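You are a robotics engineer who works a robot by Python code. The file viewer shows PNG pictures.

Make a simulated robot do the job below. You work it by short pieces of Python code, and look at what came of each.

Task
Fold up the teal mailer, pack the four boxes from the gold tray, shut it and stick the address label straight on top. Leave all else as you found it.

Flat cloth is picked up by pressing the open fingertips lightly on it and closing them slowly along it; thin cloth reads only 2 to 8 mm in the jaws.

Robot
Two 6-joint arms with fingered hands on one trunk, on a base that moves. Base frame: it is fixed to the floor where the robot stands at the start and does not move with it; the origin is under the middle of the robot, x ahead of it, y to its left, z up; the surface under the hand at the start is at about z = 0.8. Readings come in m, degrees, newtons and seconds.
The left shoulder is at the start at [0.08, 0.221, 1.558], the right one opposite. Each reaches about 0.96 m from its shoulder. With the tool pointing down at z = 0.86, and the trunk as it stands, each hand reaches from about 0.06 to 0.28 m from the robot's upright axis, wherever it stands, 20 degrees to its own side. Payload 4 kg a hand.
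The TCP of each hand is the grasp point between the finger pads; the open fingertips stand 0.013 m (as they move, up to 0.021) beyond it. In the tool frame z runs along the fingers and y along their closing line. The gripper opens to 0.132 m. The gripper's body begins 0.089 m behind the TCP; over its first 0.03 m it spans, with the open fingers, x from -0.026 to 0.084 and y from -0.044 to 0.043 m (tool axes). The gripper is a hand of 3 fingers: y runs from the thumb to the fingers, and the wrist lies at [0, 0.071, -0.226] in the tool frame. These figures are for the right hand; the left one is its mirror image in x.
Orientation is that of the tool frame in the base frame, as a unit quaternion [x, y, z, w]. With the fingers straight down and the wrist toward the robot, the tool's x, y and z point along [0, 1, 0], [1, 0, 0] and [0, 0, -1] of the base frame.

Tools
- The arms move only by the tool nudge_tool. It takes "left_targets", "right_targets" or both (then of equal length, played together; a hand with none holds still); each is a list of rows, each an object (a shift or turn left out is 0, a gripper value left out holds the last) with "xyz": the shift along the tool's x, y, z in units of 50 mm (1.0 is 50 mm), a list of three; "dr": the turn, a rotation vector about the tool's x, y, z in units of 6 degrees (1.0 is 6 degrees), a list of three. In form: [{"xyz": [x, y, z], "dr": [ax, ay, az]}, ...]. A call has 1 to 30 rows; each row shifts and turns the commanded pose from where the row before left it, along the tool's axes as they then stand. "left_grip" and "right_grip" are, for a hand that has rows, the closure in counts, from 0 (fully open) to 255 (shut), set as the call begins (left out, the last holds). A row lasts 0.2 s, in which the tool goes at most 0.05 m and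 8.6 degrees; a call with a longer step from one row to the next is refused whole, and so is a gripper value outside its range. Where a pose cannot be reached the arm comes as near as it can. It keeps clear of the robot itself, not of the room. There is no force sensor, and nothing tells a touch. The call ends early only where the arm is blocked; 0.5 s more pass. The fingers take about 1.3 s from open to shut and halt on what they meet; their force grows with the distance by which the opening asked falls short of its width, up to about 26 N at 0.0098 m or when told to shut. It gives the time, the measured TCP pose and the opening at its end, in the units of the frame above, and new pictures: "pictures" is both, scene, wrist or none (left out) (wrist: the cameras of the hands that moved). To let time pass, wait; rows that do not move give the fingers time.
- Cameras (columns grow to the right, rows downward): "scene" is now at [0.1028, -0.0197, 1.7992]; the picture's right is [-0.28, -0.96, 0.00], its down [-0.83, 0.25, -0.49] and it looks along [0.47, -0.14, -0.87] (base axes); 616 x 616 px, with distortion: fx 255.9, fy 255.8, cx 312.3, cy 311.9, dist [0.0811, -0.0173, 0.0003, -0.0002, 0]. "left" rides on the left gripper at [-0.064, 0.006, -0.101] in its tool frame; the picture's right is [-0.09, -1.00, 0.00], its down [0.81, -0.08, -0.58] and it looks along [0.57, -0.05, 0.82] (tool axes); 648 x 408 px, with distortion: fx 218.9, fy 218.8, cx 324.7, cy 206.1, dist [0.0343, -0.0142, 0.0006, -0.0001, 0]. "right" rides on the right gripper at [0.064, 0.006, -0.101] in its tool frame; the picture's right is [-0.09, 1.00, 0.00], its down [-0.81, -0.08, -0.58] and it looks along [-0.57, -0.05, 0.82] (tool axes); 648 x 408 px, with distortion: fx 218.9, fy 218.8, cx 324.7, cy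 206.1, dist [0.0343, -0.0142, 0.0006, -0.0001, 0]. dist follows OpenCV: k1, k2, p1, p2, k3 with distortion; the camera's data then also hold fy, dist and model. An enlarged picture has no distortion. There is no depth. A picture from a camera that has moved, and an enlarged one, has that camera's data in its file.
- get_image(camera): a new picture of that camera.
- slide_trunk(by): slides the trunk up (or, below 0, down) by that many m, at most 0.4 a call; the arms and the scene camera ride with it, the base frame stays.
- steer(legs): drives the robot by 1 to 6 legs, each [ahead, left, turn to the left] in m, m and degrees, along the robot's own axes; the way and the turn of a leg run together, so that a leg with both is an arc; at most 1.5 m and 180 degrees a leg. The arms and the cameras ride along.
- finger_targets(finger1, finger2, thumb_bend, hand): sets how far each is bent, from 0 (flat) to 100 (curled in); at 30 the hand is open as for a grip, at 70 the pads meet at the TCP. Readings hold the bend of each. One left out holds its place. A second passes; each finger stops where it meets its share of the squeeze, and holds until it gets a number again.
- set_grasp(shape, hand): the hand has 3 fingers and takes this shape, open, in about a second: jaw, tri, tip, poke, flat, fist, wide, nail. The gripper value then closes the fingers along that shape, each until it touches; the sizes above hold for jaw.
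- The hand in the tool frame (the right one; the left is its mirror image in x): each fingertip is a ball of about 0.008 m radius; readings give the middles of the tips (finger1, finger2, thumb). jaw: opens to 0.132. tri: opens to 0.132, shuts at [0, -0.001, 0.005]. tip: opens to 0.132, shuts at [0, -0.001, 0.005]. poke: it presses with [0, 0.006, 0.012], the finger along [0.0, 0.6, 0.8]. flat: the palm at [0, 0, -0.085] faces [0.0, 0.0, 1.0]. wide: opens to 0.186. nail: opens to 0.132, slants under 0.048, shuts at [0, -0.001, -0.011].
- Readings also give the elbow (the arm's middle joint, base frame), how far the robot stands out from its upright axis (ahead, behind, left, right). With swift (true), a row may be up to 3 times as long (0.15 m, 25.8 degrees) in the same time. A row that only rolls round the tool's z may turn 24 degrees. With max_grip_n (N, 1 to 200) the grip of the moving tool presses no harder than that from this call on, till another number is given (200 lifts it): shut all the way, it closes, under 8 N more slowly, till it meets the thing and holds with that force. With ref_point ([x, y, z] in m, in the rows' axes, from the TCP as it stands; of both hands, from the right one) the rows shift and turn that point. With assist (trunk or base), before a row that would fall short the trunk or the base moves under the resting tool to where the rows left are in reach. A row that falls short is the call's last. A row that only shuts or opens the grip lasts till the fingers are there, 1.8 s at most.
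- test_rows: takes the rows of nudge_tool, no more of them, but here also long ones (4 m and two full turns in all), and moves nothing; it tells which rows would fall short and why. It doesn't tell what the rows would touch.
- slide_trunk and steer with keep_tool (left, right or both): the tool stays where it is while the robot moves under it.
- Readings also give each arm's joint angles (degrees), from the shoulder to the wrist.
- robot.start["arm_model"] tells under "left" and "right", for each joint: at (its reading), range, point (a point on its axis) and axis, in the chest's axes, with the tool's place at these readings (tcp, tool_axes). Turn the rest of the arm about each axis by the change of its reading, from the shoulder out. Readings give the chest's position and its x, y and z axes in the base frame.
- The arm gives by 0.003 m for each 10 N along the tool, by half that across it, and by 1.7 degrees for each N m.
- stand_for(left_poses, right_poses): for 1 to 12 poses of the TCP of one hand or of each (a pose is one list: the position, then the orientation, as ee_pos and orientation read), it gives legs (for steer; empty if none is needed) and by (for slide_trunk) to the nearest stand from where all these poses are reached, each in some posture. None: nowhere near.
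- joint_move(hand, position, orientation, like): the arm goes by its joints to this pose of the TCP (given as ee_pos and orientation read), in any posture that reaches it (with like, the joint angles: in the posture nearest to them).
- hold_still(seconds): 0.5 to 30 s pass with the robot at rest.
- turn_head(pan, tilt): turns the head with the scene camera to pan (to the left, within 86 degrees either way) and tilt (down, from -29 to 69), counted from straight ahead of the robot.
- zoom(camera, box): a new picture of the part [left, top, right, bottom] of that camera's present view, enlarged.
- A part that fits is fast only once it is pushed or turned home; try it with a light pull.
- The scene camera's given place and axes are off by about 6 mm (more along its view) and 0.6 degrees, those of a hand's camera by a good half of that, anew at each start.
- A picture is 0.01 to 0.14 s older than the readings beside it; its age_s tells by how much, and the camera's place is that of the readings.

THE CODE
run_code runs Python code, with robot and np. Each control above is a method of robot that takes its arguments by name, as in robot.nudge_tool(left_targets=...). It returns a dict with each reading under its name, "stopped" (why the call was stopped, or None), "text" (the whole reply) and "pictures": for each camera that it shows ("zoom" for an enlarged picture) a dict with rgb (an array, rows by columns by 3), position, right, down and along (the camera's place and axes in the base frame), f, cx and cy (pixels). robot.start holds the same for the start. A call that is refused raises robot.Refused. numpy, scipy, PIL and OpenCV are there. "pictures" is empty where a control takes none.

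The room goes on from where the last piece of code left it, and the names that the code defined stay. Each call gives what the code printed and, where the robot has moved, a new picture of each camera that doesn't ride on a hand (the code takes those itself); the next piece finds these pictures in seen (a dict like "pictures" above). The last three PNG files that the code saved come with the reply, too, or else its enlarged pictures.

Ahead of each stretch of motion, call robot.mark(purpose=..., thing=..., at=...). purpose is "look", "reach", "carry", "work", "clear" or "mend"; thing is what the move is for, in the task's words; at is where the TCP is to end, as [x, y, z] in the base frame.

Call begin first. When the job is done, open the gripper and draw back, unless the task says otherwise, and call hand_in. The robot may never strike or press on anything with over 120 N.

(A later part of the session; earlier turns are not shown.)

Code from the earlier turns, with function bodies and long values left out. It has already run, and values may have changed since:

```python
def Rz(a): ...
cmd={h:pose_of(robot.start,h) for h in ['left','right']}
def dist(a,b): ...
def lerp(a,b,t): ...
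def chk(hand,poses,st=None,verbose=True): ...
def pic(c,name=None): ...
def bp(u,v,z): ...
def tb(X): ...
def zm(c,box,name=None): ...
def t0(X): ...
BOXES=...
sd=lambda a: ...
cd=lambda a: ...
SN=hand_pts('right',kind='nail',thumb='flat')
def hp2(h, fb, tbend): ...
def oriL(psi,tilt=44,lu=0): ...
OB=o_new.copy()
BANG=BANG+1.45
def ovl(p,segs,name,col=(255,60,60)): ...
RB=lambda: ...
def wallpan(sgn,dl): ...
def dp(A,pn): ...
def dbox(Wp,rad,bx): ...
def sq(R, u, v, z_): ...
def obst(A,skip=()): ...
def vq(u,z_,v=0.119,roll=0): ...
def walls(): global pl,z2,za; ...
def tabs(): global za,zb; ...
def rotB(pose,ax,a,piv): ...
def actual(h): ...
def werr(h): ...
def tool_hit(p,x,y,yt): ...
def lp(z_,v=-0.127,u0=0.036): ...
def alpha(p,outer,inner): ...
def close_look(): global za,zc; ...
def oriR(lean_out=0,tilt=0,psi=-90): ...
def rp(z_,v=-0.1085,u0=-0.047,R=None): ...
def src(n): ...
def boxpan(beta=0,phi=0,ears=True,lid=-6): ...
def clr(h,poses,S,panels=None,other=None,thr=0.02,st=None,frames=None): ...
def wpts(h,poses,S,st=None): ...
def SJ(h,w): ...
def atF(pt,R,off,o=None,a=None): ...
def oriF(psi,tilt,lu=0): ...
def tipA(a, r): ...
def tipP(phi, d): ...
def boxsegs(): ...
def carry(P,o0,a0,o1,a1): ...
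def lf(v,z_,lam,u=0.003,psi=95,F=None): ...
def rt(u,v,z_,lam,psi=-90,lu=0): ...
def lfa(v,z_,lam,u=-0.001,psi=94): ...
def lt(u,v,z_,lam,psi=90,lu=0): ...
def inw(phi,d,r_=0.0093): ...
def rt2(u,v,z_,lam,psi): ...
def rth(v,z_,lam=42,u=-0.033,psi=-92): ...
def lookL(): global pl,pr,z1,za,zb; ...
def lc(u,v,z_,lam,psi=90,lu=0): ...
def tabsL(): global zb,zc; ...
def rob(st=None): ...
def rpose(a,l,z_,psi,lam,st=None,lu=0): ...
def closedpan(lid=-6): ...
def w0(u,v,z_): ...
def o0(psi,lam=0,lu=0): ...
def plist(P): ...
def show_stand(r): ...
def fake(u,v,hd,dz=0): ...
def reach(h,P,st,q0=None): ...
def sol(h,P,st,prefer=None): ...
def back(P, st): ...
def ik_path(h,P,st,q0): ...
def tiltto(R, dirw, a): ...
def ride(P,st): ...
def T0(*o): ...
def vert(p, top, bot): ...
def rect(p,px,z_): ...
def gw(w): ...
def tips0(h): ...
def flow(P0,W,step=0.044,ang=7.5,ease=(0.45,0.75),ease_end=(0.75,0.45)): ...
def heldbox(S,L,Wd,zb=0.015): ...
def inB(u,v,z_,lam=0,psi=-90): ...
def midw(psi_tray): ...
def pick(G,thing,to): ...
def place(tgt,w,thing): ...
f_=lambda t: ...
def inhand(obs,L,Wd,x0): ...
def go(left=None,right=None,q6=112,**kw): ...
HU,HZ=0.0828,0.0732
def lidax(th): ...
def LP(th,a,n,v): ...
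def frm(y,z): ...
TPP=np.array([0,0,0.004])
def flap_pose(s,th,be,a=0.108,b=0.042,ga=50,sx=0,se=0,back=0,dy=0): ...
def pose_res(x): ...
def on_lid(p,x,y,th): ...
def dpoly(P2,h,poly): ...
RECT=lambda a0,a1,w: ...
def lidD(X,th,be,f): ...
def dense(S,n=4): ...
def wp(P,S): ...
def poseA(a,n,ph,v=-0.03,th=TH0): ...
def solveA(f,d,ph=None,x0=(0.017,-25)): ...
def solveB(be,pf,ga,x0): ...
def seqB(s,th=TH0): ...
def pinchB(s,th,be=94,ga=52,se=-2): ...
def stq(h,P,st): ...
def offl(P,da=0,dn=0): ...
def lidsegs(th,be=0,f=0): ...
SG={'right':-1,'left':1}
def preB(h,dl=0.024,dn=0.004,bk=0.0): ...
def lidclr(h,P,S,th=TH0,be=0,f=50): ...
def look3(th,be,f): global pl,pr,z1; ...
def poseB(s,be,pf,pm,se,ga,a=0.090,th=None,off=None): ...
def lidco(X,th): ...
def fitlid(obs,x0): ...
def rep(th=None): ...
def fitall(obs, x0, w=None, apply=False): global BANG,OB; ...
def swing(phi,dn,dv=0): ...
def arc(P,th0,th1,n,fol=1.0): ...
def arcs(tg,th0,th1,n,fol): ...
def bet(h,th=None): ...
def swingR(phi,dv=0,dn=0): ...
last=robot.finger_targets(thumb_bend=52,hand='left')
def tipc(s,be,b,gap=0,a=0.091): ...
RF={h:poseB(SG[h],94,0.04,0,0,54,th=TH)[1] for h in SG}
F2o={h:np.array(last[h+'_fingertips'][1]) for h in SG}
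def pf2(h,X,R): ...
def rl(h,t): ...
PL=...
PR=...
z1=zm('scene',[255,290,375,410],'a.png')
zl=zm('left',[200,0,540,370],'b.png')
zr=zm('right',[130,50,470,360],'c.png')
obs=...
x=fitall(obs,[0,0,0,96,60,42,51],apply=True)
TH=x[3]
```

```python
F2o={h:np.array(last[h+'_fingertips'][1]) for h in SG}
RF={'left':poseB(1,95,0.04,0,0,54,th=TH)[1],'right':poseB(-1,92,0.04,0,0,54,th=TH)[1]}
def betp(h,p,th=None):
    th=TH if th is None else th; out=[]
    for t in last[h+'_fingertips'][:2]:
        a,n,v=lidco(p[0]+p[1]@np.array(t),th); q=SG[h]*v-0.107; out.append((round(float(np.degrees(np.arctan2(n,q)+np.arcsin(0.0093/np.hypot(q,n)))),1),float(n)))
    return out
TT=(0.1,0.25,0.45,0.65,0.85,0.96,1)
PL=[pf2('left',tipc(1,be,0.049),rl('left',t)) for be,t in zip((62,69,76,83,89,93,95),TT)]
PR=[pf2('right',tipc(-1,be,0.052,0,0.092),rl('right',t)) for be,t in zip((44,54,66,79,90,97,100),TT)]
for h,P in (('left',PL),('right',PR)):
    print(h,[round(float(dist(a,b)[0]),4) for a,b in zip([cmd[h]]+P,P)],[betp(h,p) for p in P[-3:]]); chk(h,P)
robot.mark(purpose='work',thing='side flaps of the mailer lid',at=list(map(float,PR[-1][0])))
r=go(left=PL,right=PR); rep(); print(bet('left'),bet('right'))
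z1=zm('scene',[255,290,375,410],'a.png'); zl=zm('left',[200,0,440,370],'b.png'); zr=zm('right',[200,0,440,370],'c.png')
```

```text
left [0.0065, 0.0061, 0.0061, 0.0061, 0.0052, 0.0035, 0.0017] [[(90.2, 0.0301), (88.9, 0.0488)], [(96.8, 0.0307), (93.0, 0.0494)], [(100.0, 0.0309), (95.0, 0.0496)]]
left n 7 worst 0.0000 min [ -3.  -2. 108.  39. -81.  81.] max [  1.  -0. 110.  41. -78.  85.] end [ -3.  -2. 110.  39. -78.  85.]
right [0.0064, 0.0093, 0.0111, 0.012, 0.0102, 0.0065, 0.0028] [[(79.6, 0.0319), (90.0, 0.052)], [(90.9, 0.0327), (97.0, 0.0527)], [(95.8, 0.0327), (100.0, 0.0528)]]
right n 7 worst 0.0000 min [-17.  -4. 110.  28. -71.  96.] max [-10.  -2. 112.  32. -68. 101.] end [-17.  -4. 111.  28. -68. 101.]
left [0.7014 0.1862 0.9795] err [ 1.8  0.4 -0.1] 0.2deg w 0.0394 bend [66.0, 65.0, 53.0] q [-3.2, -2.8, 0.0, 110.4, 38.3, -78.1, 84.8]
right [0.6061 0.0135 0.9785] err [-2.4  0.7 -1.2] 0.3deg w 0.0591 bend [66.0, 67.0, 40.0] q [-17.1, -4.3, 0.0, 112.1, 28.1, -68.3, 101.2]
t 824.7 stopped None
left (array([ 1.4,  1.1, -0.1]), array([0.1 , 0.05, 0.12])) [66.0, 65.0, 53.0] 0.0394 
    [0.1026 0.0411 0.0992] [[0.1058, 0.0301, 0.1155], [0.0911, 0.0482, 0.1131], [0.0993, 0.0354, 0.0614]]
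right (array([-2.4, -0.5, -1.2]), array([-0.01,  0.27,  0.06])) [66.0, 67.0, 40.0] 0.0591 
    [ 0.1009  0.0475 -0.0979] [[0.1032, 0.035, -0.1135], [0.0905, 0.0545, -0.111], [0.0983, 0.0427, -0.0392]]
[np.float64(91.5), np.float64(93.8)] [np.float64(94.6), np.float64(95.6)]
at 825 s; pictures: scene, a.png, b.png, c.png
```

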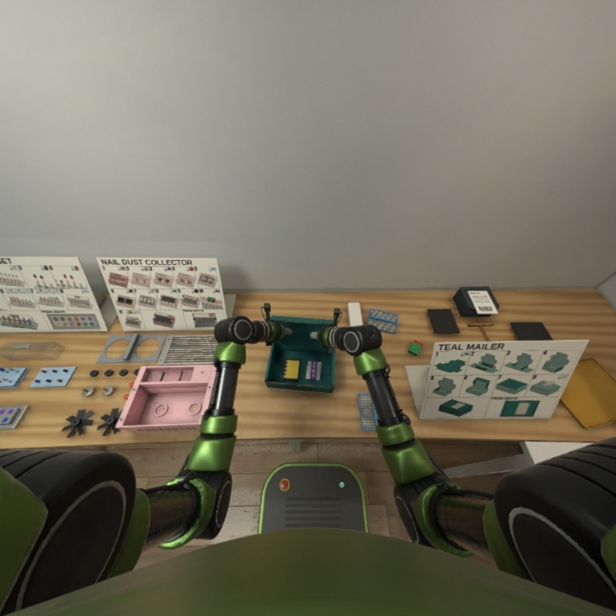

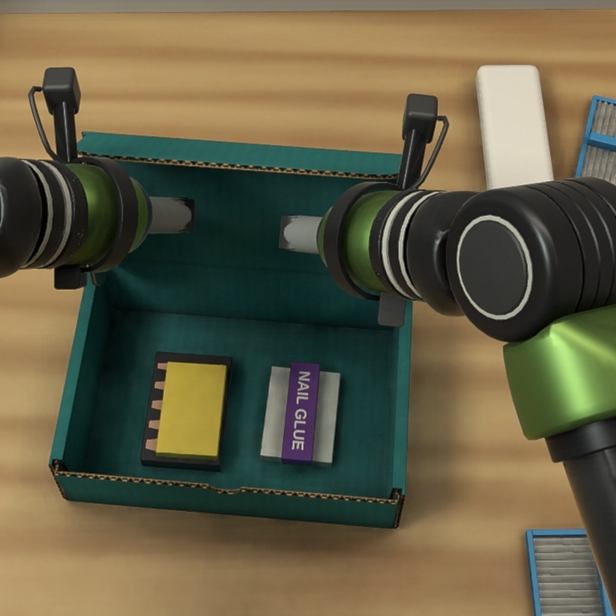

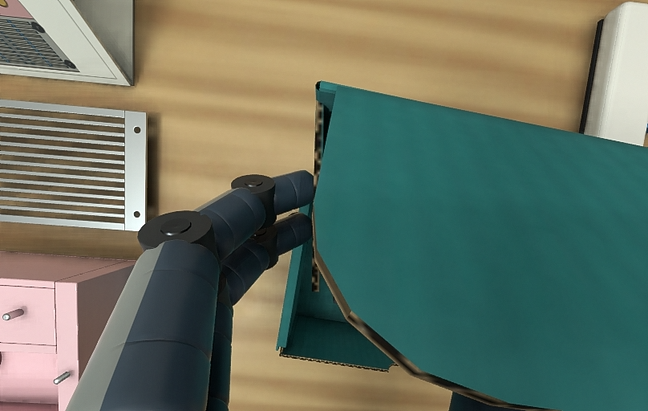

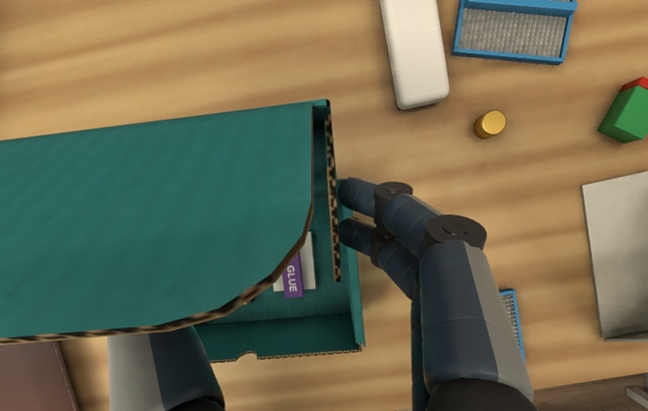

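```python
obs=[(z1,(65,500),('b',-0.0778,0.1185,0)),(z1,(397,528),('b',-0.0778,-0.1185,0)),(z1,(50,459),('b',-0.0765,0.1195,0.0765)),(z1,(405,490),('b',-0.0765,-0.1195,0.0765)),
(z1,(82,132),('l',0.150,0.108)),(zr,(328,99),('l',0.150,-0.108)),(zr,(365,345),('b',-0.0765,-0.1195,0.0765)),(zl,(277,349),('b',-0.0765,0.1195,0.0765)),(zl,(318,81),('l',0.150,0.108)),
(zr,(338,280),('L',('f',-1,0.141,0.003),('f',-1,0.119,0.064))),(zl,(316,290),('L',('f',1,0.141,0.003),('f',1,0.119,0.064)))]
x=fitall(obs,[0,0,0,96,95,95,51],apply=True); TH=x[3]; rep(); print(BANG,t0(OB)); print(bet('left'),bet('right'))
ovl(zl,lidsegs(TH,x[4],51),'b.png'); ovl(zr,lidsegs(TH,x[5],51),'c.png')
```

```text
[-3.6  3.6 -1.  93.8 98.3 92.3 51. ] [[1, -1], [-2, 1], [-2, 0], [-1, 1], [0, -1], [1, -2], [-1, -2], [-1, 0], [1, 2], [0, 0], [0, 0]]
left (array([ 1.4,  1.2, -0.1]), array([0.1 , 0.05, 0.12])) [66.0, 65.0, 53.0] 0.0394 
    [0.1042 0.0353 0.0966] [[0.1069, 0.0245, 0.1131], [0.0929, 0.0431, 0.1104], [0.1007, 0.029, 0.0589]]
right (array([-2.4, -0.5, -1.2]), array([-0.02,  0.27,  0.06])) [66.0, 67.0, 40.0] 0.0591 
    [ 0.103   0.0383 -0.1006] [[0.1048, 0.0255, -0.1159], [0.0929, 0.0454, -0.1139], [0.1001, 0.0347, -0.0418]]
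-28.004565703316263 [[-0.0121 -0.0191  0.    ]]
[np.float64(97.6), np.float64(97.9)] [np.float64(90.9), np.float64(93.0)]
at 825 s; pictures: b.png, c.png
```

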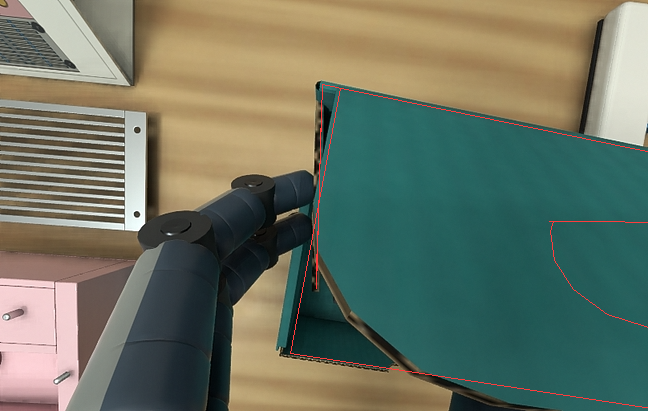

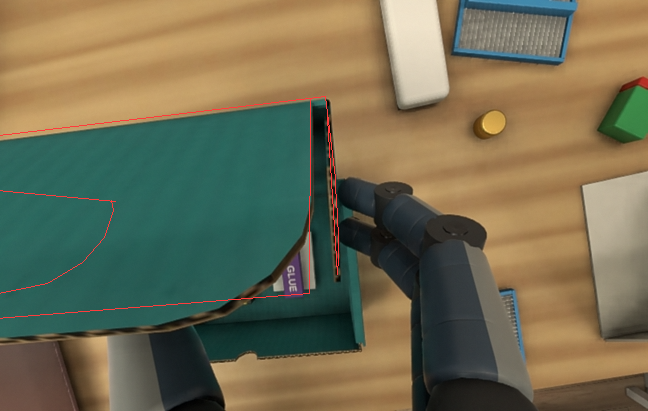

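```python
robot.mark(purpose='reach',thing='side flaps of the mailer lid',at=list(map(float,cmd['right'][0])))
last=robot.finger_targets(thumb_bend=78,hand='right'); last=robot.finger_targets(thumb_bend=78,hand='left'); rep(); print(bet('left'),bet('right'),last['left_fingertips'],last['right_fingertips'])
z1=zm('scene',[255,290,375,410],'a.png'); zl=zm('left',[200,0,440,370],'b.png'); zr=zm('right',[200,0,440,370],'c.png')
```

```text
left (array([-0.2,  0.1, -0. ]), array([0.21, 0.09, 0.15])) [66.0, 65.0, 77.0] 0.0056 
    [0.1042 0.0369 0.0955] [[0.107, 0.0261, 0.1121], [0.0929, 0.0447, 0.111], [0.104, 0.037, 0.0943]]
right (array([-2.3, -0.2, -1.4]), array([-0.21,  0.  ,  0.12])) [63.0, 63.0, 79.0] 0.0058 
    [ 0.1028  0.0382 -0.1004] [[0.1038, 0.0248, -0.1196], [0.0909, 0.0455, -0.1194], [0.1047, 0.0399, -0.1038]]
[np.float64(99.4), np.float64(96.8)] [np.float64(82.6), np.float64(86.1)] [[-0.0119, 0.0153, 0.0047], [0.0114, 0.0162, 0.006], [0.0003, -0.0012, 0.0]] [[0.0119, 0.019, 0.0069], [-0.0125, 0.0191, 0.0061], [-0.0003, 0.0035, -0.0025]]
at 828 s; pictures: scene, a.png, b.png, c.png
```

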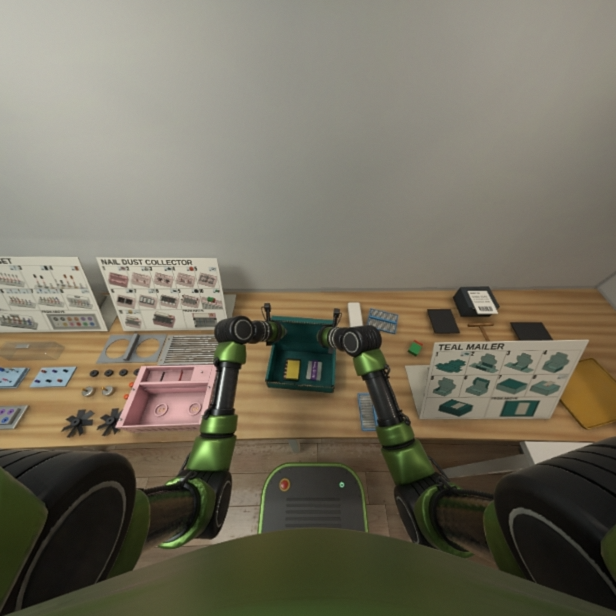

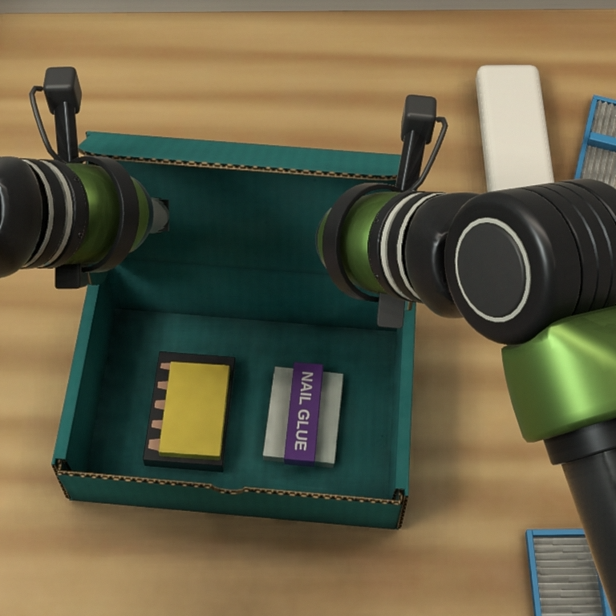

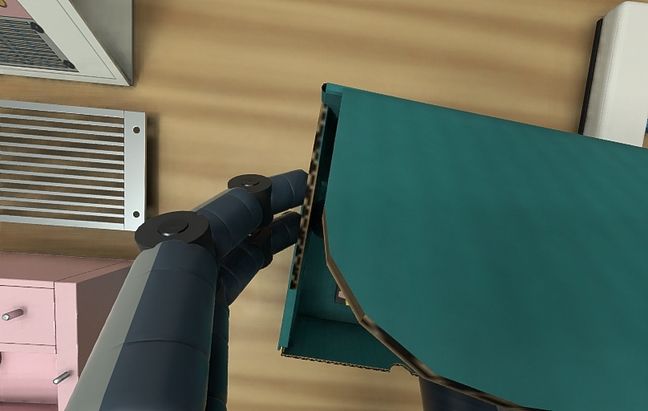

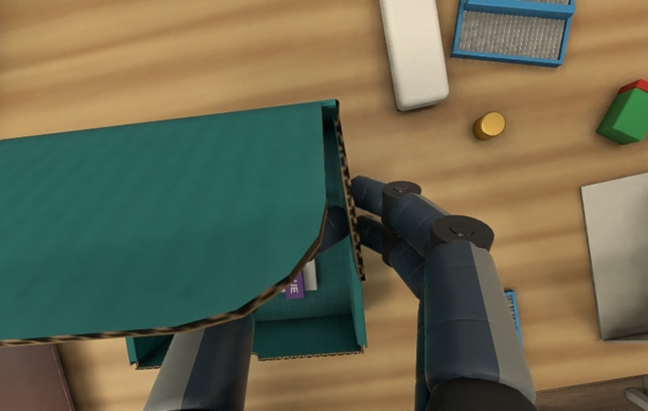

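```python
obs=[(z1,(68,500),('b',-0.0778,0.1185,0)),(z1,(400,529),('b',-0.0778,-0.1185,0)),(z1,(52,459),('b',-0.0765,0.1195,0.0765)),(z1,(408,491),('b',-0.0765,-0.1195,0.0765)),
(z1,(87,131),('l',0.150,0.108)),(zr,(337,99),('l',0.150,-0.108)),(zr,(367,346),('b',-0.0765,-0.1195,0.0765)),(zl,(278,349),('b',-0.0765,0.1195,0.0765)),(zl,(324,83),('l',0.150,0.108)),
(zr,(362,280),('L',('f',-1,0.141,0.003),('f',-1,0.119,0.064))),(zl,(293,289),('L',('f',1,0.141,0.003),('f',1,0.119,0.064)))]
x=fitall(obs,[0,0,0,94,92,88,51],apply=True); TH=x[3]; rep(); print(BANG,t0(OB)); print(bet('left'),bet('right'))
for h in SG: print(h,np.round([[cmd[h][1][:,i]@k for k in lidax(TH)] for i in range(3)],2).tolist())
```

```text
[-0.4 -2.6 -0.  94.1 88.7 84.8 51. ] [[1, 0], [-1, 1], [0, 1], [0, 1], [0, -1], [-1, -1], [-1, -1], [0, -2], [1, 1], [0, 0], [0, 0]]
left (array([-0.2,  0.1, -0. ]), array([0.21, 0.09, 0.15])) [66.0, 65.0, 77.0] 0.0056 
    [0.104  0.0371 0.0981] [[0.1069, 0.0263, 0.1147], [0.0927, 0.0449, 0.1136], [0.1038, 0.0372, 0.0969]]
right (array([-2.3, -0.2, -1.4]), array([-0.21,  0.  ,  0.12])) [63.0, 63.0, 79.0] 0.0058 
    [ 0.1026  0.0382 -0.0978] [[0.1037, 0.0248, -0.117], [0.0907, 0.0454, -0.1168], [0.1045, 0.0399, -0.1012]]
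-28.03528132389379 [[-0.0128 -0.0216  0.    ]]
[np.float64(93.5), np.float64(93.5)] [np.float64(88.4), np.float64(89.4)]
right [[0.56, -0.83, -0.01], [0.0, 0.02, -1.0], [-0.83, -0.56, -0.01]]
left [[-0.56, 0.82, -0.09], [0.0, 0.1, 0.99], [-0.83, -0.56, 0.06]]
at 828 s; pictures: none, as the robot has not moved
```

```python
e_,n_,V_=lidax(TH); HG=bp(HU,0,HZ); AX=np.cross(e_,n_); THs=TH
L0=cmd['left']; R0=cmd['right']
L1=(L0[0]-0.005*V_,L0[1]); R1=rotB((R0[0]+0.008*V_,R0[1]),np.cross(-V_,n_),4,R0[0]+0.008*V_)
def onarc(P,d,fol=0.92):
    q=rotB(P,AX,d,HG); R=rotB(P,AX,d*fol,HG)[1]; return (q[0]+(q[1]-R)@TPP,R)
ds=(0.5,3,7,11.5,15.5,18); cs=(0.35,0.75,1,1,1,1)
PL=[onarc(lerp(L0,L1,c),d) for d,c in zip(ds,cs)]; PR=[onarc(lerp(R0,R1,c),d) for d,c in zip(ds,cs)]
print(lidco(PL[-1][0],TH-18),lidco(PR[-1][0],TH-18))
for h,P,B in (('left',PL,L1),('right',PR,R1)):
    e,Q=chk(h,P+[onarc(B,d) for d in np.arange(22,50.1,4)]); print(np.abs(np.diff(Q,axis=0)).max(0).round())
robot.mark(purpose='work',thing='lid of the teal mailer',at=list(map(float,PR[-1][0])))
r=go(left=PL,right=PR); TH=THs-18; rep()
z1=zm('scene',[255,290,375,410],'a.png'); zl=zm('left',[200,0,440,370],'b.png'); zr=zm('right',[200,0,440,370],'c.png')
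```

```text
[0.1041 0.0368 0.093 ] [ 0.1043  0.0359 -0.0895]
left n 14 worst 0.0000 min [ -4. -25.  94.  38. -78. -11.] max [ -2.  -3. 113. 102. -39.  84.] end [ -2. -25.  94. 102. -40. -11.]
[ 0.  3.  4.  9.  5. 12.]
right n 14 worst 0.0252 min [-38. -23.  98. -68. -66. 103.] max [-18.  -4. 113.  26.  -2. 172.] end [-37. -23.  98. -68.  -2. 172.]
[ 2.  3.  3. 49.  6. 47.]
left [0.6709 0.1954 0.9658] err [ 1.3 -0.8  0.4] 0.5deg w 0.0059 bend [63.0, 62.0, 80.0] q [-4.0, -16.2, 0.0, 113.5, 45.6, -57.3, 66.3]
right [0.5818 0.0355 0.9655] err [-2.7  0.8 -0.3] 0.3deg w 0.0085 bend [63.0, 66.0, 76.0] q [-27.4, -15.8, 0.0, 113.3, 15.9, -40.2, 103.7]
t 830.0 stopped None
left (array([ 1.5, -0.1,  0.4]), array([ 0.13, -0.09,  0.46])) [63.0, 62.0, 80.0] 0.0059 
    [0.1041 0.0352 0.093 ] [[0.1065, 0.0241, 0.1135], [0.0919, 0.0433, 0.1136], [0.1071, 0.0377, 0.0978]]
right (array([-2.7, -0.5, -0.3]), array([-0.08,  0.08, -0.23])) [63.0, 66.0, 76.0] 0.0085 
    [ 0.1046  0.0387 -0.0901] [[0.105, 0.0267, -0.1092], [0.0936, 0.0474, -0.1038], [0.105, 0.0392, -0.0891]]
at 830 s; pictures: scene, a.png, b.png, c.png
```

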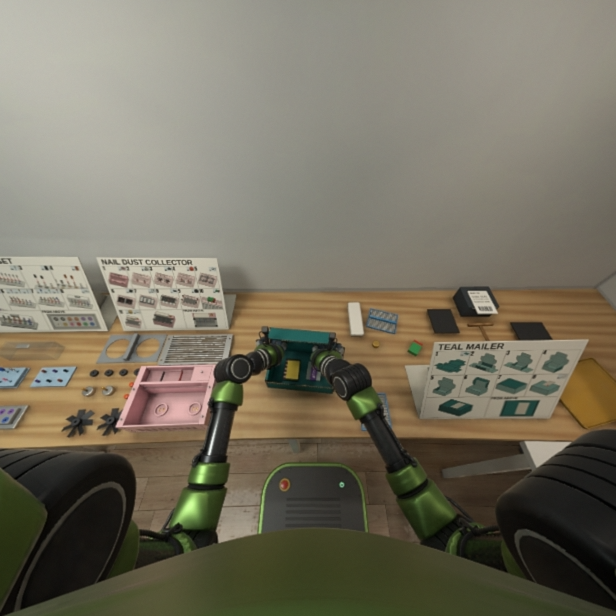

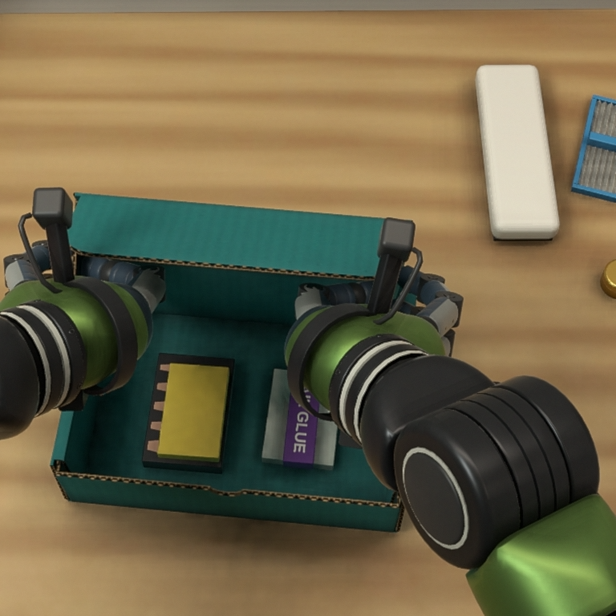

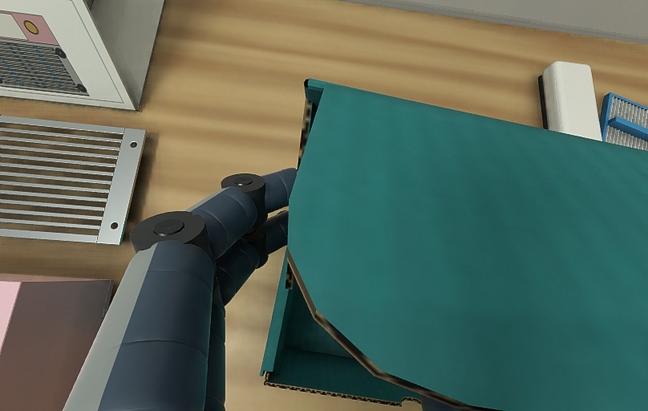

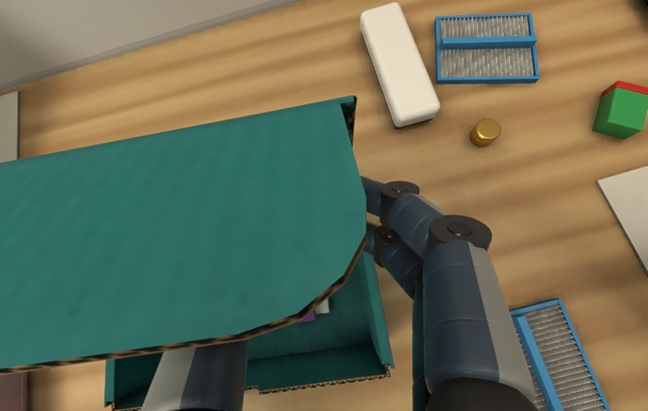

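```python
obs=[(z1,(67,501),('b',-0.0778,0.1185,0)),(z1,(399,532),('b',-0.0778,-0.1185,0)),(z1,(51,460),('b',-0.0765,0.1195,0.0765)),
(z1,(76,193),('l',0.150,0.108)),(zr,(355,96),('l',0.150,-0.108)),(zr,(393,362),('b',-0.0765,-0.1195,0.0765)),(zl,(261,371),('b',-0.0765,0.1195,0.0765)),(zl,(306,79),('l',0.150,0.108)),
(zr,(353,130),('L',('f',-1,0.141,0.003),('f',-1,0.119,0.064))),(zl,(290,287),('L',('f',1,0.141,0.003),('f',1,0.119,0.064)))]
x=fitall(obs,[0,0,0,76,92,100,51],apply=True); TH=x[3]; rep(); print(BANG,t0(OB)); print(bet('left'),bet('right'))
ovl(zl,lidsegs(TH,x[4],51),'b.png'); ovl(zr,lidsegs(TH,x[5],51),'c.png')
e_,n_,V_=lidax(TH); HG=bp(HU,0,HZ); AX=np.cross(e_,n_)
for roll in (0,-6,-10,-14):
  for fol in (0.92,0.75):
    P=[]
    for d in np.arange(3.5,28.1,3.5):
        B=rotB(cmd['right'],np.cross(-V_,n_),roll*min(1,d/14),cmd['right'][0]+cmd['right'][1]@np.array([0,0.01,0.004])); P.append(onarc(B,d,fol))
    e,Q=chk('right',[cmd['right']]+P,verbose=False); print(roll,fol,round(e,4),Q[-1].round(),np.abs(np.diff(Q,axis=0)).max(0).round(),Q[:,4].max().round(),end=''); lidclr('right',P[-1:],hp2('right',64,76),TH-28,98,51)
```

```text
[-1.2 -0.  -0.6 77.2 92.4 91.  51. ] [[1, -2], [-2, 1], [0, -1], [-1, -3], [0, -2], [-2, 2], [-1, 1], [1, 4], [0, 0], [0, 0]]
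left (array([ 1.5, -0. ,  0.4]), array([ 0.13, -0.09,  0.46])) [63.0, 62.0, 80.0] 0.0059 
    [0.1034 0.037  0.0933] [[0.106, 0.0262, 0.1139], [0.0911, 0.045, 0.1138], [0.1063, 0.0395, 0.0981]]
right (array([-2.7, -0.5, -0.3]), array([-0.08,  0.08, -0.23])) [63.0, 66.0, 76.0] 0.0085 
    [ 0.1034  0.0384 -0.0898] [[0.1039, 0.0263, -0.1088], [0.0921, 0.0468, -0.1036], [0.1037, 0.0389, -0.0888]]
-28.681898847282287 [[-0.014  -0.0215  0.    ]]
[np.float64(95.3), np.float64(93.2)] [np.float64(106.7), np.float64(105.6)]
0 0.92 0.0121 [-37. -22.  99. -67.  -3. 172.] [ 2.  2.  3. 44.  6. 43.] -3.0  lid: {'lid': (np.float64(0.0149), 0), 'tuck': (np.float64(0.013), 0), 'flL': (np.float64(0.1319), 0), 'flR': (np.float64(-0.0048), 0)}
0 0.75 0.0 [-38. -22.  99. -59.  -5. 167.] [ 1.  2.  3. 38.  5. 37.] -5.0  lid: {'lid': (np.float64(0.0145), 0), 'tuck': (np.float64(0.0067), 0), 'flL': (np.float64(0.1323), 0), 'flR': (np.float64(-0.0048), 0)}
-6 0.92 0.0 [-36. -23.  97. -32.   2. 132.] [ 2.  2.  3. 66.  7. 64.] 2.0  lid: {'lid': (np.float64(0.014), 0), 'tuck': (np.float64(0.014), 0), 'flL': (np.float64(0.1338), 0), 'flR': (np.float64(-0.006), 0)}
-6 0.75 0.0 [-34. -23. 100.  29.  -6.  75.] [1. 2. 3. 3. 5. 5.] -6.0  lid: {'lid': (np.float64(0.0136), 0), 'tuck': (np.float64(0.0084), 0), 'flL': (np.float64(0.1341), 0), 'flR': (np.float64(-0.006), 0)}
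-10 0.92 0.0 [-33. -23.  98.  83.  -6.  15.] [ 1.  2.  3. 31.  6. 33.] -6.0  lid: {'lid': (np.float64(0.0135), 0), 'tuck': (np.float64(0.0148), 0), 'flL': (np.float64(0.1354), 0), 'flR': (np.float64(-0.0068), 0)}
-10 0.75 0.0 [-32. -23. 101.  48. -11.  53.] [ 1.  2.  2.  8.  5. 10.] -11.0  lid: {'lid': (np.float64(0.0131), 0), 'tuck': (np.float64(0.0084), 0), 'flL': (np.float64(0.1357), 0), 'flR': (np.float64(-0.0068), 0)}
-14 0.92 0.0 [-31. -24.  99.  73. -11.  21.] [ 1.  2.  3. 17.  5. 19.] -11.0  lid: {'lid': (np.float64(0.0131), 0), 'tuck': (np.float64(0.0153), 0), 'flL': (np.float64(0.1374), 0), 'flR': (np.float64(-0.0076), 0)}
-14 0.75 0.0 [-29. -24. 102.  53. -16.  44.] [ 1.  2.  2.  7.  5. 10.] -16.0  lid: {'lid': (np.float64(0.0127), 0), 'tuck': (np.float64(0.0086), 0), 'flL': (np.float64(0.1377), 0), 'flR': (np.float64(-0.0077), 0)}
at 830 s; pictures: b.png, c.png
```

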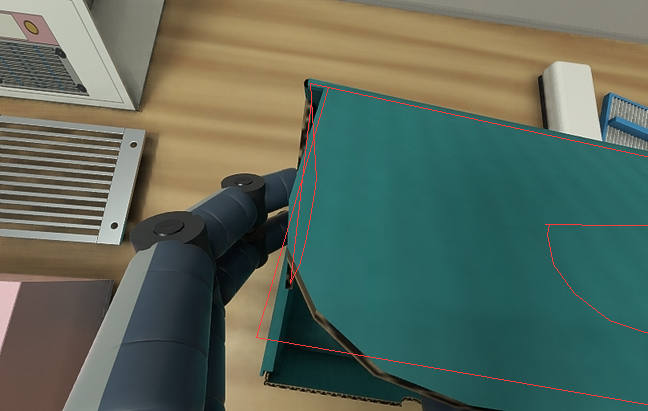

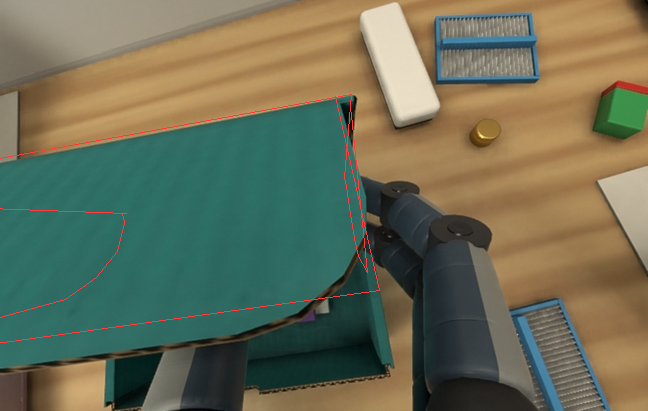

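```python
THs=TH; Lc=cmd['left']; Rc=cmd['right']; pv=Rc[0]+Rc[1]@np.array([0,0.009,0.004])
ds=(0.8,3,6.5,10.5,14.5,18.5,22.5,26.5,30,33,34.3); cs=(0.3,0.6,0.85,1,1,1,1,1,1,1,1)
fo=lambda d:0.8
PL=[onarc((Lc[0]-0.0025*c*V_,Lc[1]),d,0.8) for d,c in zip(ds,cs)]
PR=[onarc(rotB(Rc,np.cross(-V_,n_),-(8*c+5*d/34),pv),d,0.8) for d,c in zip(ds,cs)]
pan=closedpan(False) if True else None
for h,P in (('left',PL),('right',PR)):
    Q=clr(h,[cmd[h]]+P,hp2(h,63,78),pan,thr=0.03); lidclr(h,P[-1:],hp2(h,63,78),THs-34.3,98,51); print(tb(P[-1][0]),RB().T@P[-1][1][:,2])
```

```text
left n 12 worst 0.0000 min [ -4. -25.  94.  46. -58.  -7.] max [ -3. -16. 113. 100. -38.  66.] end [ -3. -24.  94. 100. -39.  -7.]
  clear: {'outer+1': (0.0188, 11, 10), 'inner+1': (0.0177, 11, 9)} jstep [ 0.  2.  3.  8.  4. 10.]
  lid: {'lid': (np.float64(0.0187), 0), 'tuck': (np.float64(0.009), 0), 'flL': (np.float64(-0.0007), 0), 'flR': (np.float64(0.133), 0)}
[-0.0191  0.0908  0.1157] [ 0.9582  0.0683 -0.2779]
right n 12 worst 0.0000 min [-32. -24.  96.  17. -41.  -7.] max [-25. -15. 112. 101.  -8. 102.] end [-32. -23.  96. 101.  -8.  -7.]
  clear: {'rwo': (0.0213, 11, 9), 'rwi': (0.0205, 11, 9)} jstep [ 1.  2.  3. 22.  5. 24.]
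  lid: {'lid': (np.float64(0.0123), 0), 'tuck': (np.float64(0.0085), 0), 'flL': (np.float64(0.1372), 0), 'flR': (np.float64(-0.0059), 0)}
[-0.0183 -0.0898  0.1162] [ 0.9564  0.0837 -0.2797]
at 830 s; pictures: none, as the robot has not moved
```

```python
PR=[onarc(rotB(Rc,np.cross(-V_,n_),-(8*c+9*(d/34)**1.5),pv),d,0.8) for d,c in zip(ds,cs)]
e,Q=chk('right',[cmd['right']]+PR); print(np.abs(np.diff(Q,axis=0)).max(0).round())
r=go(left=PL,right=PR); TH=THs-34.3; rep()
z1=zm('scene',[255,290,375,410],'a.png'); pl=pic('left','b.png'); pr=pic('right','c.png')
```

```text
right n 12 worst 0.0000 min [-30. -24.  96.  17. -41.   6.] max [-25. -15. 112.  84. -13. 102.] end [-30. -24.  96.  84. -13.   6.]
[ 1.  2.  3. 13.  5. 15.]
left [0.6326 0.2137 0.9164] err [ 0.5 -0.1  0.7] 0.7deg w 0.0068 bend [62.0, 63.0, 79.0] q [-3.7, -25.0, 0.0, 94.3, 101.2, -38.4, -8.4]
right [0.5429 0.0549 0.9177] err [-2.7 -0.   2. ] 0.6deg w 0.0124 bend [61.0, 66.0, 76.0] q [-31.1, -24.8, 0.0, 97.8, 81.3, -11.3, 9.3]
t 832.9 stopped None
left (array([0.5, 0.1, 0.7]), array([ 0.32, -0.4 ,  0.49])) [62.0, 63.0, 79.0] 0.0068 
    [0.1037 0.0373 0.0909] [[0.1042, 0.0264, 0.1126], [0.0934, 0.0472, 0.1099], [0.1063, 0.0394, 0.0944]]
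right (array([-2.3, -1.3,  2. ]), array([-0.45,  0.04, -0.33])) [61.0, 66.0, 76.0] 0.0124 
    [ 0.1064  0.0381 -0.0914] [[0.1062, 0.0199, -0.1095], [0.095, 0.0429, -0.1064], [0.106, 0.038, -0.0885]]
at 833 s; pictures: scene, a.png, b.png, c.png
```

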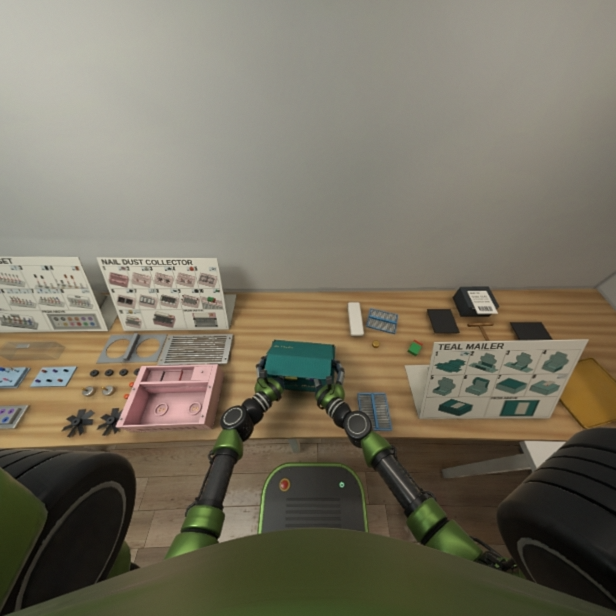

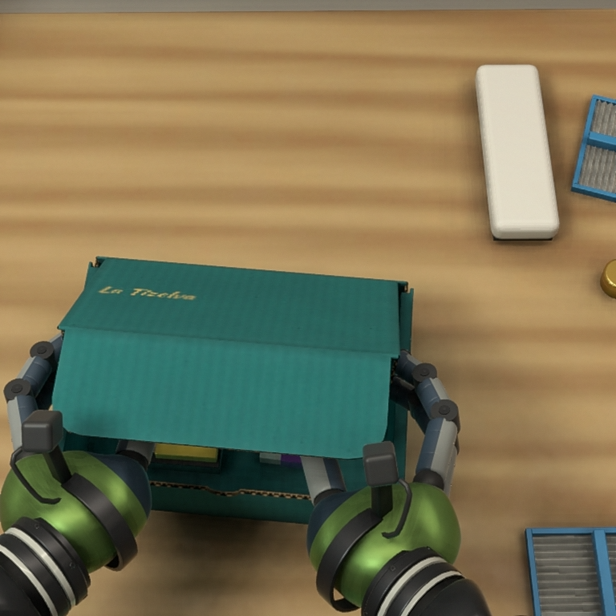

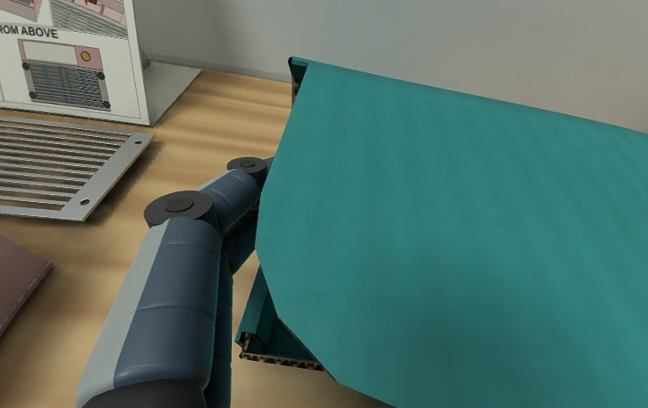

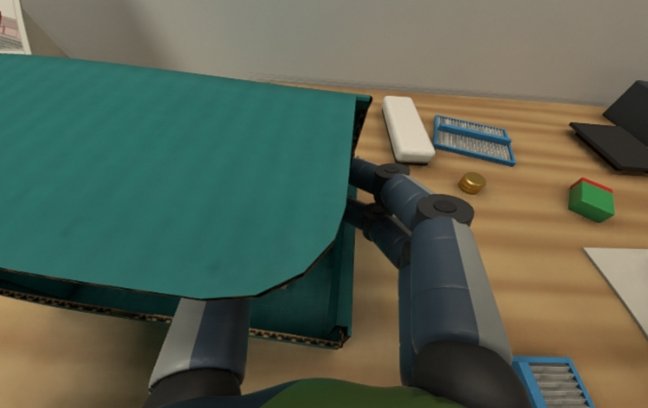

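```python
obs=[(z1,(60,327),('l',0.150,0.108)),(z1,(401,355),('l',0.150,-0.108)),(z1,(413,289),('b',0.0765,-0.1195,0.0765)),(z1,(89,263),('b',0.0765,0.1195,0.0765)),
(pl,(291,57),('l',0.150,0.108)),(pr,(371,96),('l',0.150,-0.108)),(pl,(236,339),('b',-0.0765,0.1195,0.0765)),(pr,(352,333),('b',-0.0765,-0.1195,0.0765)),
(z1,(200,448),('L',('t',0.0655,0.06),('t',0.0655,-0.06))),(pr,(100,284),('L',('t',0.0655,0.06),('t',0.0655,-0.06)))]
x=fitall(obs,[0,0,0,43,92,92,51],apply=True); TH=x[3]; FT=x[6]; rep(); print(BANG,t0(OB),rob())
ovl(z1,lidsegs(TH,91,FT)+boxsegs()[:1],'a.png')
print(BOXES); print(SN[28:])
```

```text
[-3.1  1.2  0.4 45.3 92.  92.  57.6] [[-1, -3], [0, -1], [2, 2], [2, 0], [-2, 3], [2, 0], [-1, 2], [-2, 0], [4, 0], [0, 0]]
left (array([0.5, 0.1, 0.7]), array([ 0.32, -0.4 ,  0.49])) [62.0, 63.0, 79.0] 0.0068 
    [0.0993 0.0391 0.0898] [[0.1002, 0.0281, 0.1114], [0.0886, 0.0484, 0.1088], [0.1018, 0.0412, 0.0933]]
right (array([-2.4, -1.3,  2. ]), array([-0.45,  0.04, -0.33])) [61.0, 66.0, 76.0] 0.0124 
    [ 0.1029  0.0409 -0.0925] [[0.1037, 0.0228, -0.1107], [0.0915, 0.0453, -0.1075], [0.1025, 0.0408, -0.0896]]
-28.26031912180537 [[-0.0169 -0.0199  0.    ]] (array([0.1385, 0.2782, 0.    ]), -22.7)
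{'pink': ([-0.22, 0.272, 0], [-0.01, 0.55, 0.095]), 'white': ([0.127, -0.278, 0], [0.29, -0.22, 0.022]), 'filter': ([-0.23, -0.31, 0], [-0.105, -0.218, 0.012]), 'knob': ([0.074, -0.33, 0], [0.098, -0.306, 0.016]), 'wall': ([0.385, -2, -1], [1, 2, 2]), 'bench': ([-0.245, -1.5, -0.04], [0.385, 1.5, 0.0]), 'grille': ([0.01, 0.272, 0], [0.15, 0.5, 0.01]), 'disp': ([0.13, -0.78, 0], [0.3, -0.62, 0.1]), 'wtable': ([-0.9, -1.3, -0.5], [-0.26, -0.72, 0.06])}
[[ 0.     0.012 -0.115  0.03 ]
 [ 0.    -0.012 -0.115  0.03 ]
 [ 0.     0.015 -0.145  0.042]
 [ 0.     0.04  -0.185  0.042]
 [ 0.     0.071 -0.226  0.058]
 [ 0.068  0.007 -0.108  0.018]
 [ 0.045  0.007 -0.125  0.012]
 [-0.045 -0.005 -0.16   0.02 ]]
at 833 s; pictures: a.png
```

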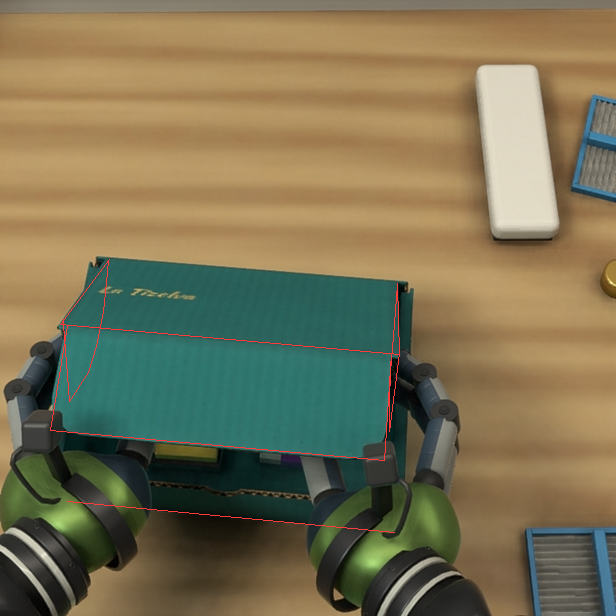

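```python
TH=44.5; FT=56
def tuckax(th,f):
    e,n,V_=lidax(th); return e*cd(f)+n*sd(f), e*sd(f)-n*cd(f)   # along, outer normal
TR=np.array([[0.012,0.024,0.005],[-0.012,0.024,0.005],[0,-0.025,0.005]])
def ontuck(th,f,b1,v=-0.012,lu=-40,gap=0,lam=0,T_=None):
    T_=TR if T_ is None else T_
    R=oriL(-90,lam,lu); t,m=tuckax(th,f); X=T_@R.T; C=LP(th,0.150,0,v)
    return (C+(b1-X[0]@t)*t+(0.0093+gap-(X@m).min())*m,R)
A0=cmd['right']; zt=A0[1][:,2]; e_,n_,V_=lidax(TH)
Tk=ontuck(TH,FT,0.038,gap=0.0015)
print(tb(A0[0]),RB().T@A0[1],tb(Tk[0]),RB().T@Tk[1])
def mid(u,v,z,t): return (bp(u,v,z),lerp(A0,Tk,t)[1])
W=[(A0[0]-0.008*V_-0.002*zt,A0[1]),mid(-0.040,-0.106,0.1215,0.03),mid(-0.085,-0.104,0.130,0.2),mid(-0.122,-0.085,0.152,0.5),mid(-0.118,-0.05,0.190,0.8),mid(-0.085,-0.02,0.200,1),Tk]
PR=flow(A0,W,step=0.03,ang=6,ease=(0.2,0.4,0.7),ease_end=(0.6,0.3))
oth=wpts('left',[cmd['left']],hp2('left',63,78))[0]
Q=clr('right',[A0]+PR,SJ('right',0.032),closedpan(False),other=oth,thr=0.03); print(Q.round())
for p in PR: lidclr('right',[p],SJ('right',0.032),TH,90,FT)
```

```text
[-0.0163 -0.0912  0.1157] [[ 0.2612  0.1613  0.9517]
 [ 0.1822 -0.9764  0.1155]
 [ 0.9479  0.1433 -0.2844]] [-0.0783 -0.012   0.1887] [[ 0.766   0.      0.6428]
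 [ 0.     -1.     -0.    ]
 [ 0.6428  0.     -0.766 ]]
right n 13 worst 0.0000 min [-56. -35.  96. -28. -51.   5.] max [-29. -17. 126.  86.  -6. 140.] end [-49. -17. 120.  -2. -50. 130.]
  clear: {'other': (0.0274, 12, 22), 'rwo': (0.0217, 0, 9), 'rwi': (0.0221, 0, 9)} jstep [ 8.  6.  5. 66.  9. 73.]
[[-30. -24.  96.  85. -12.   6.]
 [-29. -24.  97.  85. -14.   5.]
 [-29. -26.  98.  86. -14.   5.]
 [-32. -29. 101.  81. -11.  11.]
 [-38. -32. 105.  50.  -6.  47.]
 [-46. -34. 110. -17. -10. 120.]
 [-53. -35. 115. -28. -19. 139.]
 [-56. -33. 120. -23. -28. 140.]
 [-56. -30. 124. -16. -37. 137.]
 [-54. -25. 126.  -9. -45. 133.]
 [-50. -20. 124.  -3. -50. 130.]
 [-49. -17. 122.  -2. -51. 130.]
 [-49. -17. 120.  -2. -50. 130.]]
  lid: {'lid': (np.float64(0.0146), 0), 'tuck': (np.float64(0.0122), 0), 'flL': (np.float64(0.1458), 0), 'flR': (np.float64(0.0013), 0)}
  lid: {'lid': (np.float64(0.0214), 0), 'tuck': (np.float64(0.0196), 0), 'flL': (np.float64(0.1525), 0), 'flR': (np.float64(0.0069), 0)}
  lid: {'lid': (np.float64(0.0321), 0), 'tuck': (np.float64(0.0216), 0), 'flL': (np.float64(0.1604), 0), 'flR': (np.float64(0.0113), 0)}
  lid: {'lid': (np.float64(0.0469), 0), 'tuck': (np.float64(0.0249), 0), 'flL': (np.float64(0.1688), 0), 'flR': (np.float64(0.0212), 0)}
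  lid: {'lid': (np.float64(0.0603), 0), 'tuck': (np.float64(0.0201), 0), 'flL': (np.float64(0.1743), 0), 'flR': (np.float64(0.0403), 0)}
  lid: {'lid': (np.float64(0.0734), 0), 'tuck': (np.float64(0.0124), 0), 'flL': (np.float64(0.1771), 0), 'flR': (np.float64(0.0603), 0)}
  lid: {'lid': (np.float64(0.0784), 0), 'tuck': (np.float64(0.014), 0), 'flL': (np.float64(0.172), 0), 'flR': (np.float64(0.0737), 0)}
  lid: {'lid': (np.float64(0.0764), 0), 'tuck': (np.float64(0.0218), 0), 'flL': (np.float64(0.1606), 0), 'flR': (np.float64(0.0829), 0)}
  lid: {'lid': (np.float64(0.0687), 0), 'tuck': (np.float64(0.0232), 0), 'flL': (np.float64(0.1447), 0), 'flR': (np.float64(0.0841), 0)}
  lid: {'lid': (np.float64(0.0511), 0), 'tuck': (np.float64(0.015), 0), 'flL': (np.float64(0.1209), 0), 'flR': (np.float64(0.0794), 0)}
  lid: {'lid': (np.float64(0.04), 0), 'tuck': (np.float64(0.0089), 0), 'flL': (np.float64(0.1058), 0), 'flR': (np.float64(0.0788), 0)}
  lid: {'lid': (np.float64(0.0348), 0), 'tuck': (np.float64(0.0015), 0), 'flL': (np.float64(0.0997), 0), 'flR': (np.float64(0.0771), 0)}
at 833 s; pictures: none, as the robot has not moved
```

```python
def mk(yaw,vt,lamT):
    Tk=ontuck(TH,FT,0.038,v=vt,gap=0.0015,lam=lamT)
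    def mid(u,v,z,t,y): return (bp(u,v,z),Rz(-yaw*y)@lerp(A0,Tk,t)[1])
    W=[(A0[0]-0.008*V_-0.002*zt,A0[1]),mid(-0.040,-0.106,0.1215,0.08,0.3),mid(-0.085,-0.108,0.130,0.35,0.7),mid(-0.122,-0.098,0.152,0.65,1),mid(-0.118,-0.07,0.190,0.88,0.7),mid(-0.088,vt-0.006,0.200,1,0.2),Tk]
    return flow(A0,W,step=0.03,ang=6,ease=(0.2,0.4,0.7),ease_end=(0.6,0.3))
for yaw,vt,lamT in ((0,-0.03,0),(8,-0.03,0),(14,-0.03,0),(20,-0.03,0)):
    P=mk(yaw,vt,lamT); print(yaw); Q=clr('right',[A0]+P,SJ('right',0.032),closedpan(False),other=oth,thr=0.03); lidclr('right',P[:-2],SJ('right',0.032),TH,90,FT); print(Q[:,4].round())
```

```text
0
right n 13 worst 0.0000 min [-51. -35.  96. -11. -50.   5.] max [-29. -19. 128.  85. -10. 130.] end [-47. -19. 122.   1. -49. 127.]
  clear: {'rwo': (0.0217, 0, 9), 'rwi': (0.0221, 0, 9)} jstep [ 6.  5.  5. 36.  9. 42.]
  lid: {'lid': (np.float64(0.0145), 0), 'tuck': (np.float64(0.0122), 0), 'flL': (np.float64(0.134), 9), 'flR': (np.float64(0.0011), 0)}
[-12. -14. -14. -12. -10. -14. -21. -29. -38. -46. -50. -50. -49.]
8
right n 13 worst 0.0000 min [-58. -33.  96. -38. -50.   5.] max [-29. -19. 127.  86.  -7. 156.] end [-47. -19. 122.   1. -49. 127.]
  clear: {'rwo': (0.0217, 0, 9), 'rwi': (0.0221, 0, 9)} jstep [ 7.  5.  5. 74.  9. 81.]
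  lid: {'lid': (np.float64(0.0146), 0), 'tuck': (np.float64(0.0124), 0), 'flL': (np.float64(0.1341), 9), 'flR': (np.float64(0.0014), 0)}
[-12. -14. -12.  -7.  -9. -17. -26. -34. -41. -47. -50. -50. -49.]
14
right n 14 worst 0.0000 min [-62. -31.  96. -49. -51.   5.] max [-29. -19. 126.  85.  -5. 168.] end [-47. -19. 122.   1. -49. 127.]
  clear: {'rwo': (0.0217, 0, 9), 'rwi': (0.0221, 0, 9)} jstep [ 7.  4.  5. 93.  9. 99.]
  lid: {'lid': (np.float64(0.0146), 0), 'tuck': (np.float64(0.0123), 0), 'flL': (np.float64(0.1324), 10), 'flR': (np.float64(0.0012), 0)}
[-12. -14. -12.  -5.  -9. -18. -27. -36. -42. -46. -49. -51. -50. -49.]
20
right n 15 worst 0.0057 min [-64. -29.  96. -57. -51.   5.] max [-29. -19. 125.  85.  -4. 172.] end [-47. -19. 122.   1. -49. 127.]
  clear: {'rwo': (0.0217, 0, 9), 'rwi': (0.0221, 0, 9)} jstep [  7.   3.   5. 105.  10. 110.]
  lid: {'lid': (np.float64(0.0147), 0), 'tuck': (np.float64(0.0125), 0), 'flL': (np.float64(0.1282), 11), 'flR': (np.float64(0.0013), 0)}
[-12. -14. -11.  -4.  -9. -19. -28. -37. -44. -49. -51. -51. -51. -50. -49.]
at 833 s; pictures: none, as the robot has not moved
```

```python
for yaw,vt,lamT in ((-8,-0.03,0),(-14,-0.03,0),(-14,-0.02,0),(-20,-0.02,0)):
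    P=mk(yaw,vt,lamT); print(yaw); Q=clr('right',[A0]+P,SJ('right',0.032),closedpan(False),other=oth,thr=0.03); lidclr('right',P[:-2],SJ('right',0.032),TH,90,FT); print(Q[:,4].round(),Q[:,3].round())
```

```text
-8
right n 13 worst 0.0000 min [-47. -37.  96.   1. -50.   5.] max [-28. -19. 128.  85. -12. 127.] end [-47. -19. 122.   1. -49. 127.]
  clear: {'rwo': (0.0217, 0, 9), 'rwi': (0.0221, 0, 9)} jstep [ 4.  6.  5. 17.  8. 23.]
  lid: {'lid': (np.float64(0.0145), 0), 'tuck': (np.float64(0.0122), 0), 'flL': (np.float64(0.1347), 9), 'flR': (np.float64(0.0011), 0)}
[-12. -14. -15. -17. -18. -20. -23. -30. -38. -45. -50. -50. -49.] [85. 85. 84. 76. 61. 44. 30. 18. 10.  5.  3.  1.  1.]
-14
right n 13 worst 0.0000 min [-47. -37.  96.   1. -50.   5.] max [-26. -19. 129.  85. -12. 127.] end [-47. -19. 122.   1. -49. 127.]
  clear: {'rwo': (0.0217, 0, 9), 'rwi': (0.0221, 0, 9)} jstep [ 5.  6.  6. 13.  6. 20.]
  lid: {'lid': (np.float64(0.0146), 0), 'tuck': (np.float64(0.0105), 6), 'flL': (np.float64(0.1356), 9), 'flR': (np.float64(0.0013), 0)}
[-12. -14. -16. -22. -26. -28. -32. -36. -41. -46. -50. -50. -49.] [85. 85. 84. 78. 68. 57. 47. 35. 21. 12.  6.  2.  1.]
-14
right n 13 worst 0.0000 min [-48. -37.  96.  -1. -51.   5.] max [-25. -18. 128.  85. -12. 129.] end [-48. -18. 121.  -1. -50. 129.]
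  clear: {'rwo': (0.0217, 0, 9), 'rwi': (0.0221, 0, 9)} jstep [ 5.  6.  6. 13.  6. 20.]
  lid: {'lid': (np.float64(0.0146), 0), 'tuck': (np.float64(0.0104), 6), 'flL': (np.float64(0.1282), 9), 'flR': (np.float64(0.0014), 0)}
[-12. -14. -16. -22. -26. -28. -32. -36. -42. -47. -50. -51. -50.] [85. 85. 84. 77. 68. 57. 46. 33. 20. 11.  5.  1. -1.]
-20
right n 14 worst 0.0000 min [-48. -37.  96.  -1. -51.   5.] max [-21. -18. 129.  85. -12. 129.] end [-48. -18. 121.  -1. -50. 129.]
  clear: {'rwo': (0.0217, 0, 9), 'rwi': (0.0221, 0, 9)} jstep [ 6.  6.  5. 13.  8. 21.]
  lid: {'lid': (np.float64(0.0147), 0), 'tuck': (np.float64(0.0097), 6), 'flL': (np.float64(0.124), 10), 'flR': (np.float64(0.0014), 0)}
[-12. -14. -16. -24. -32. -36. -41. -45. -45. -46. -48. -51. -51. -50.] [85. 85. 84. 80. 73. 65. 59. 50. 38. 25. 15.  6.  2. -1.]
at 833 s; pictures: none, as the robot has not moved
```

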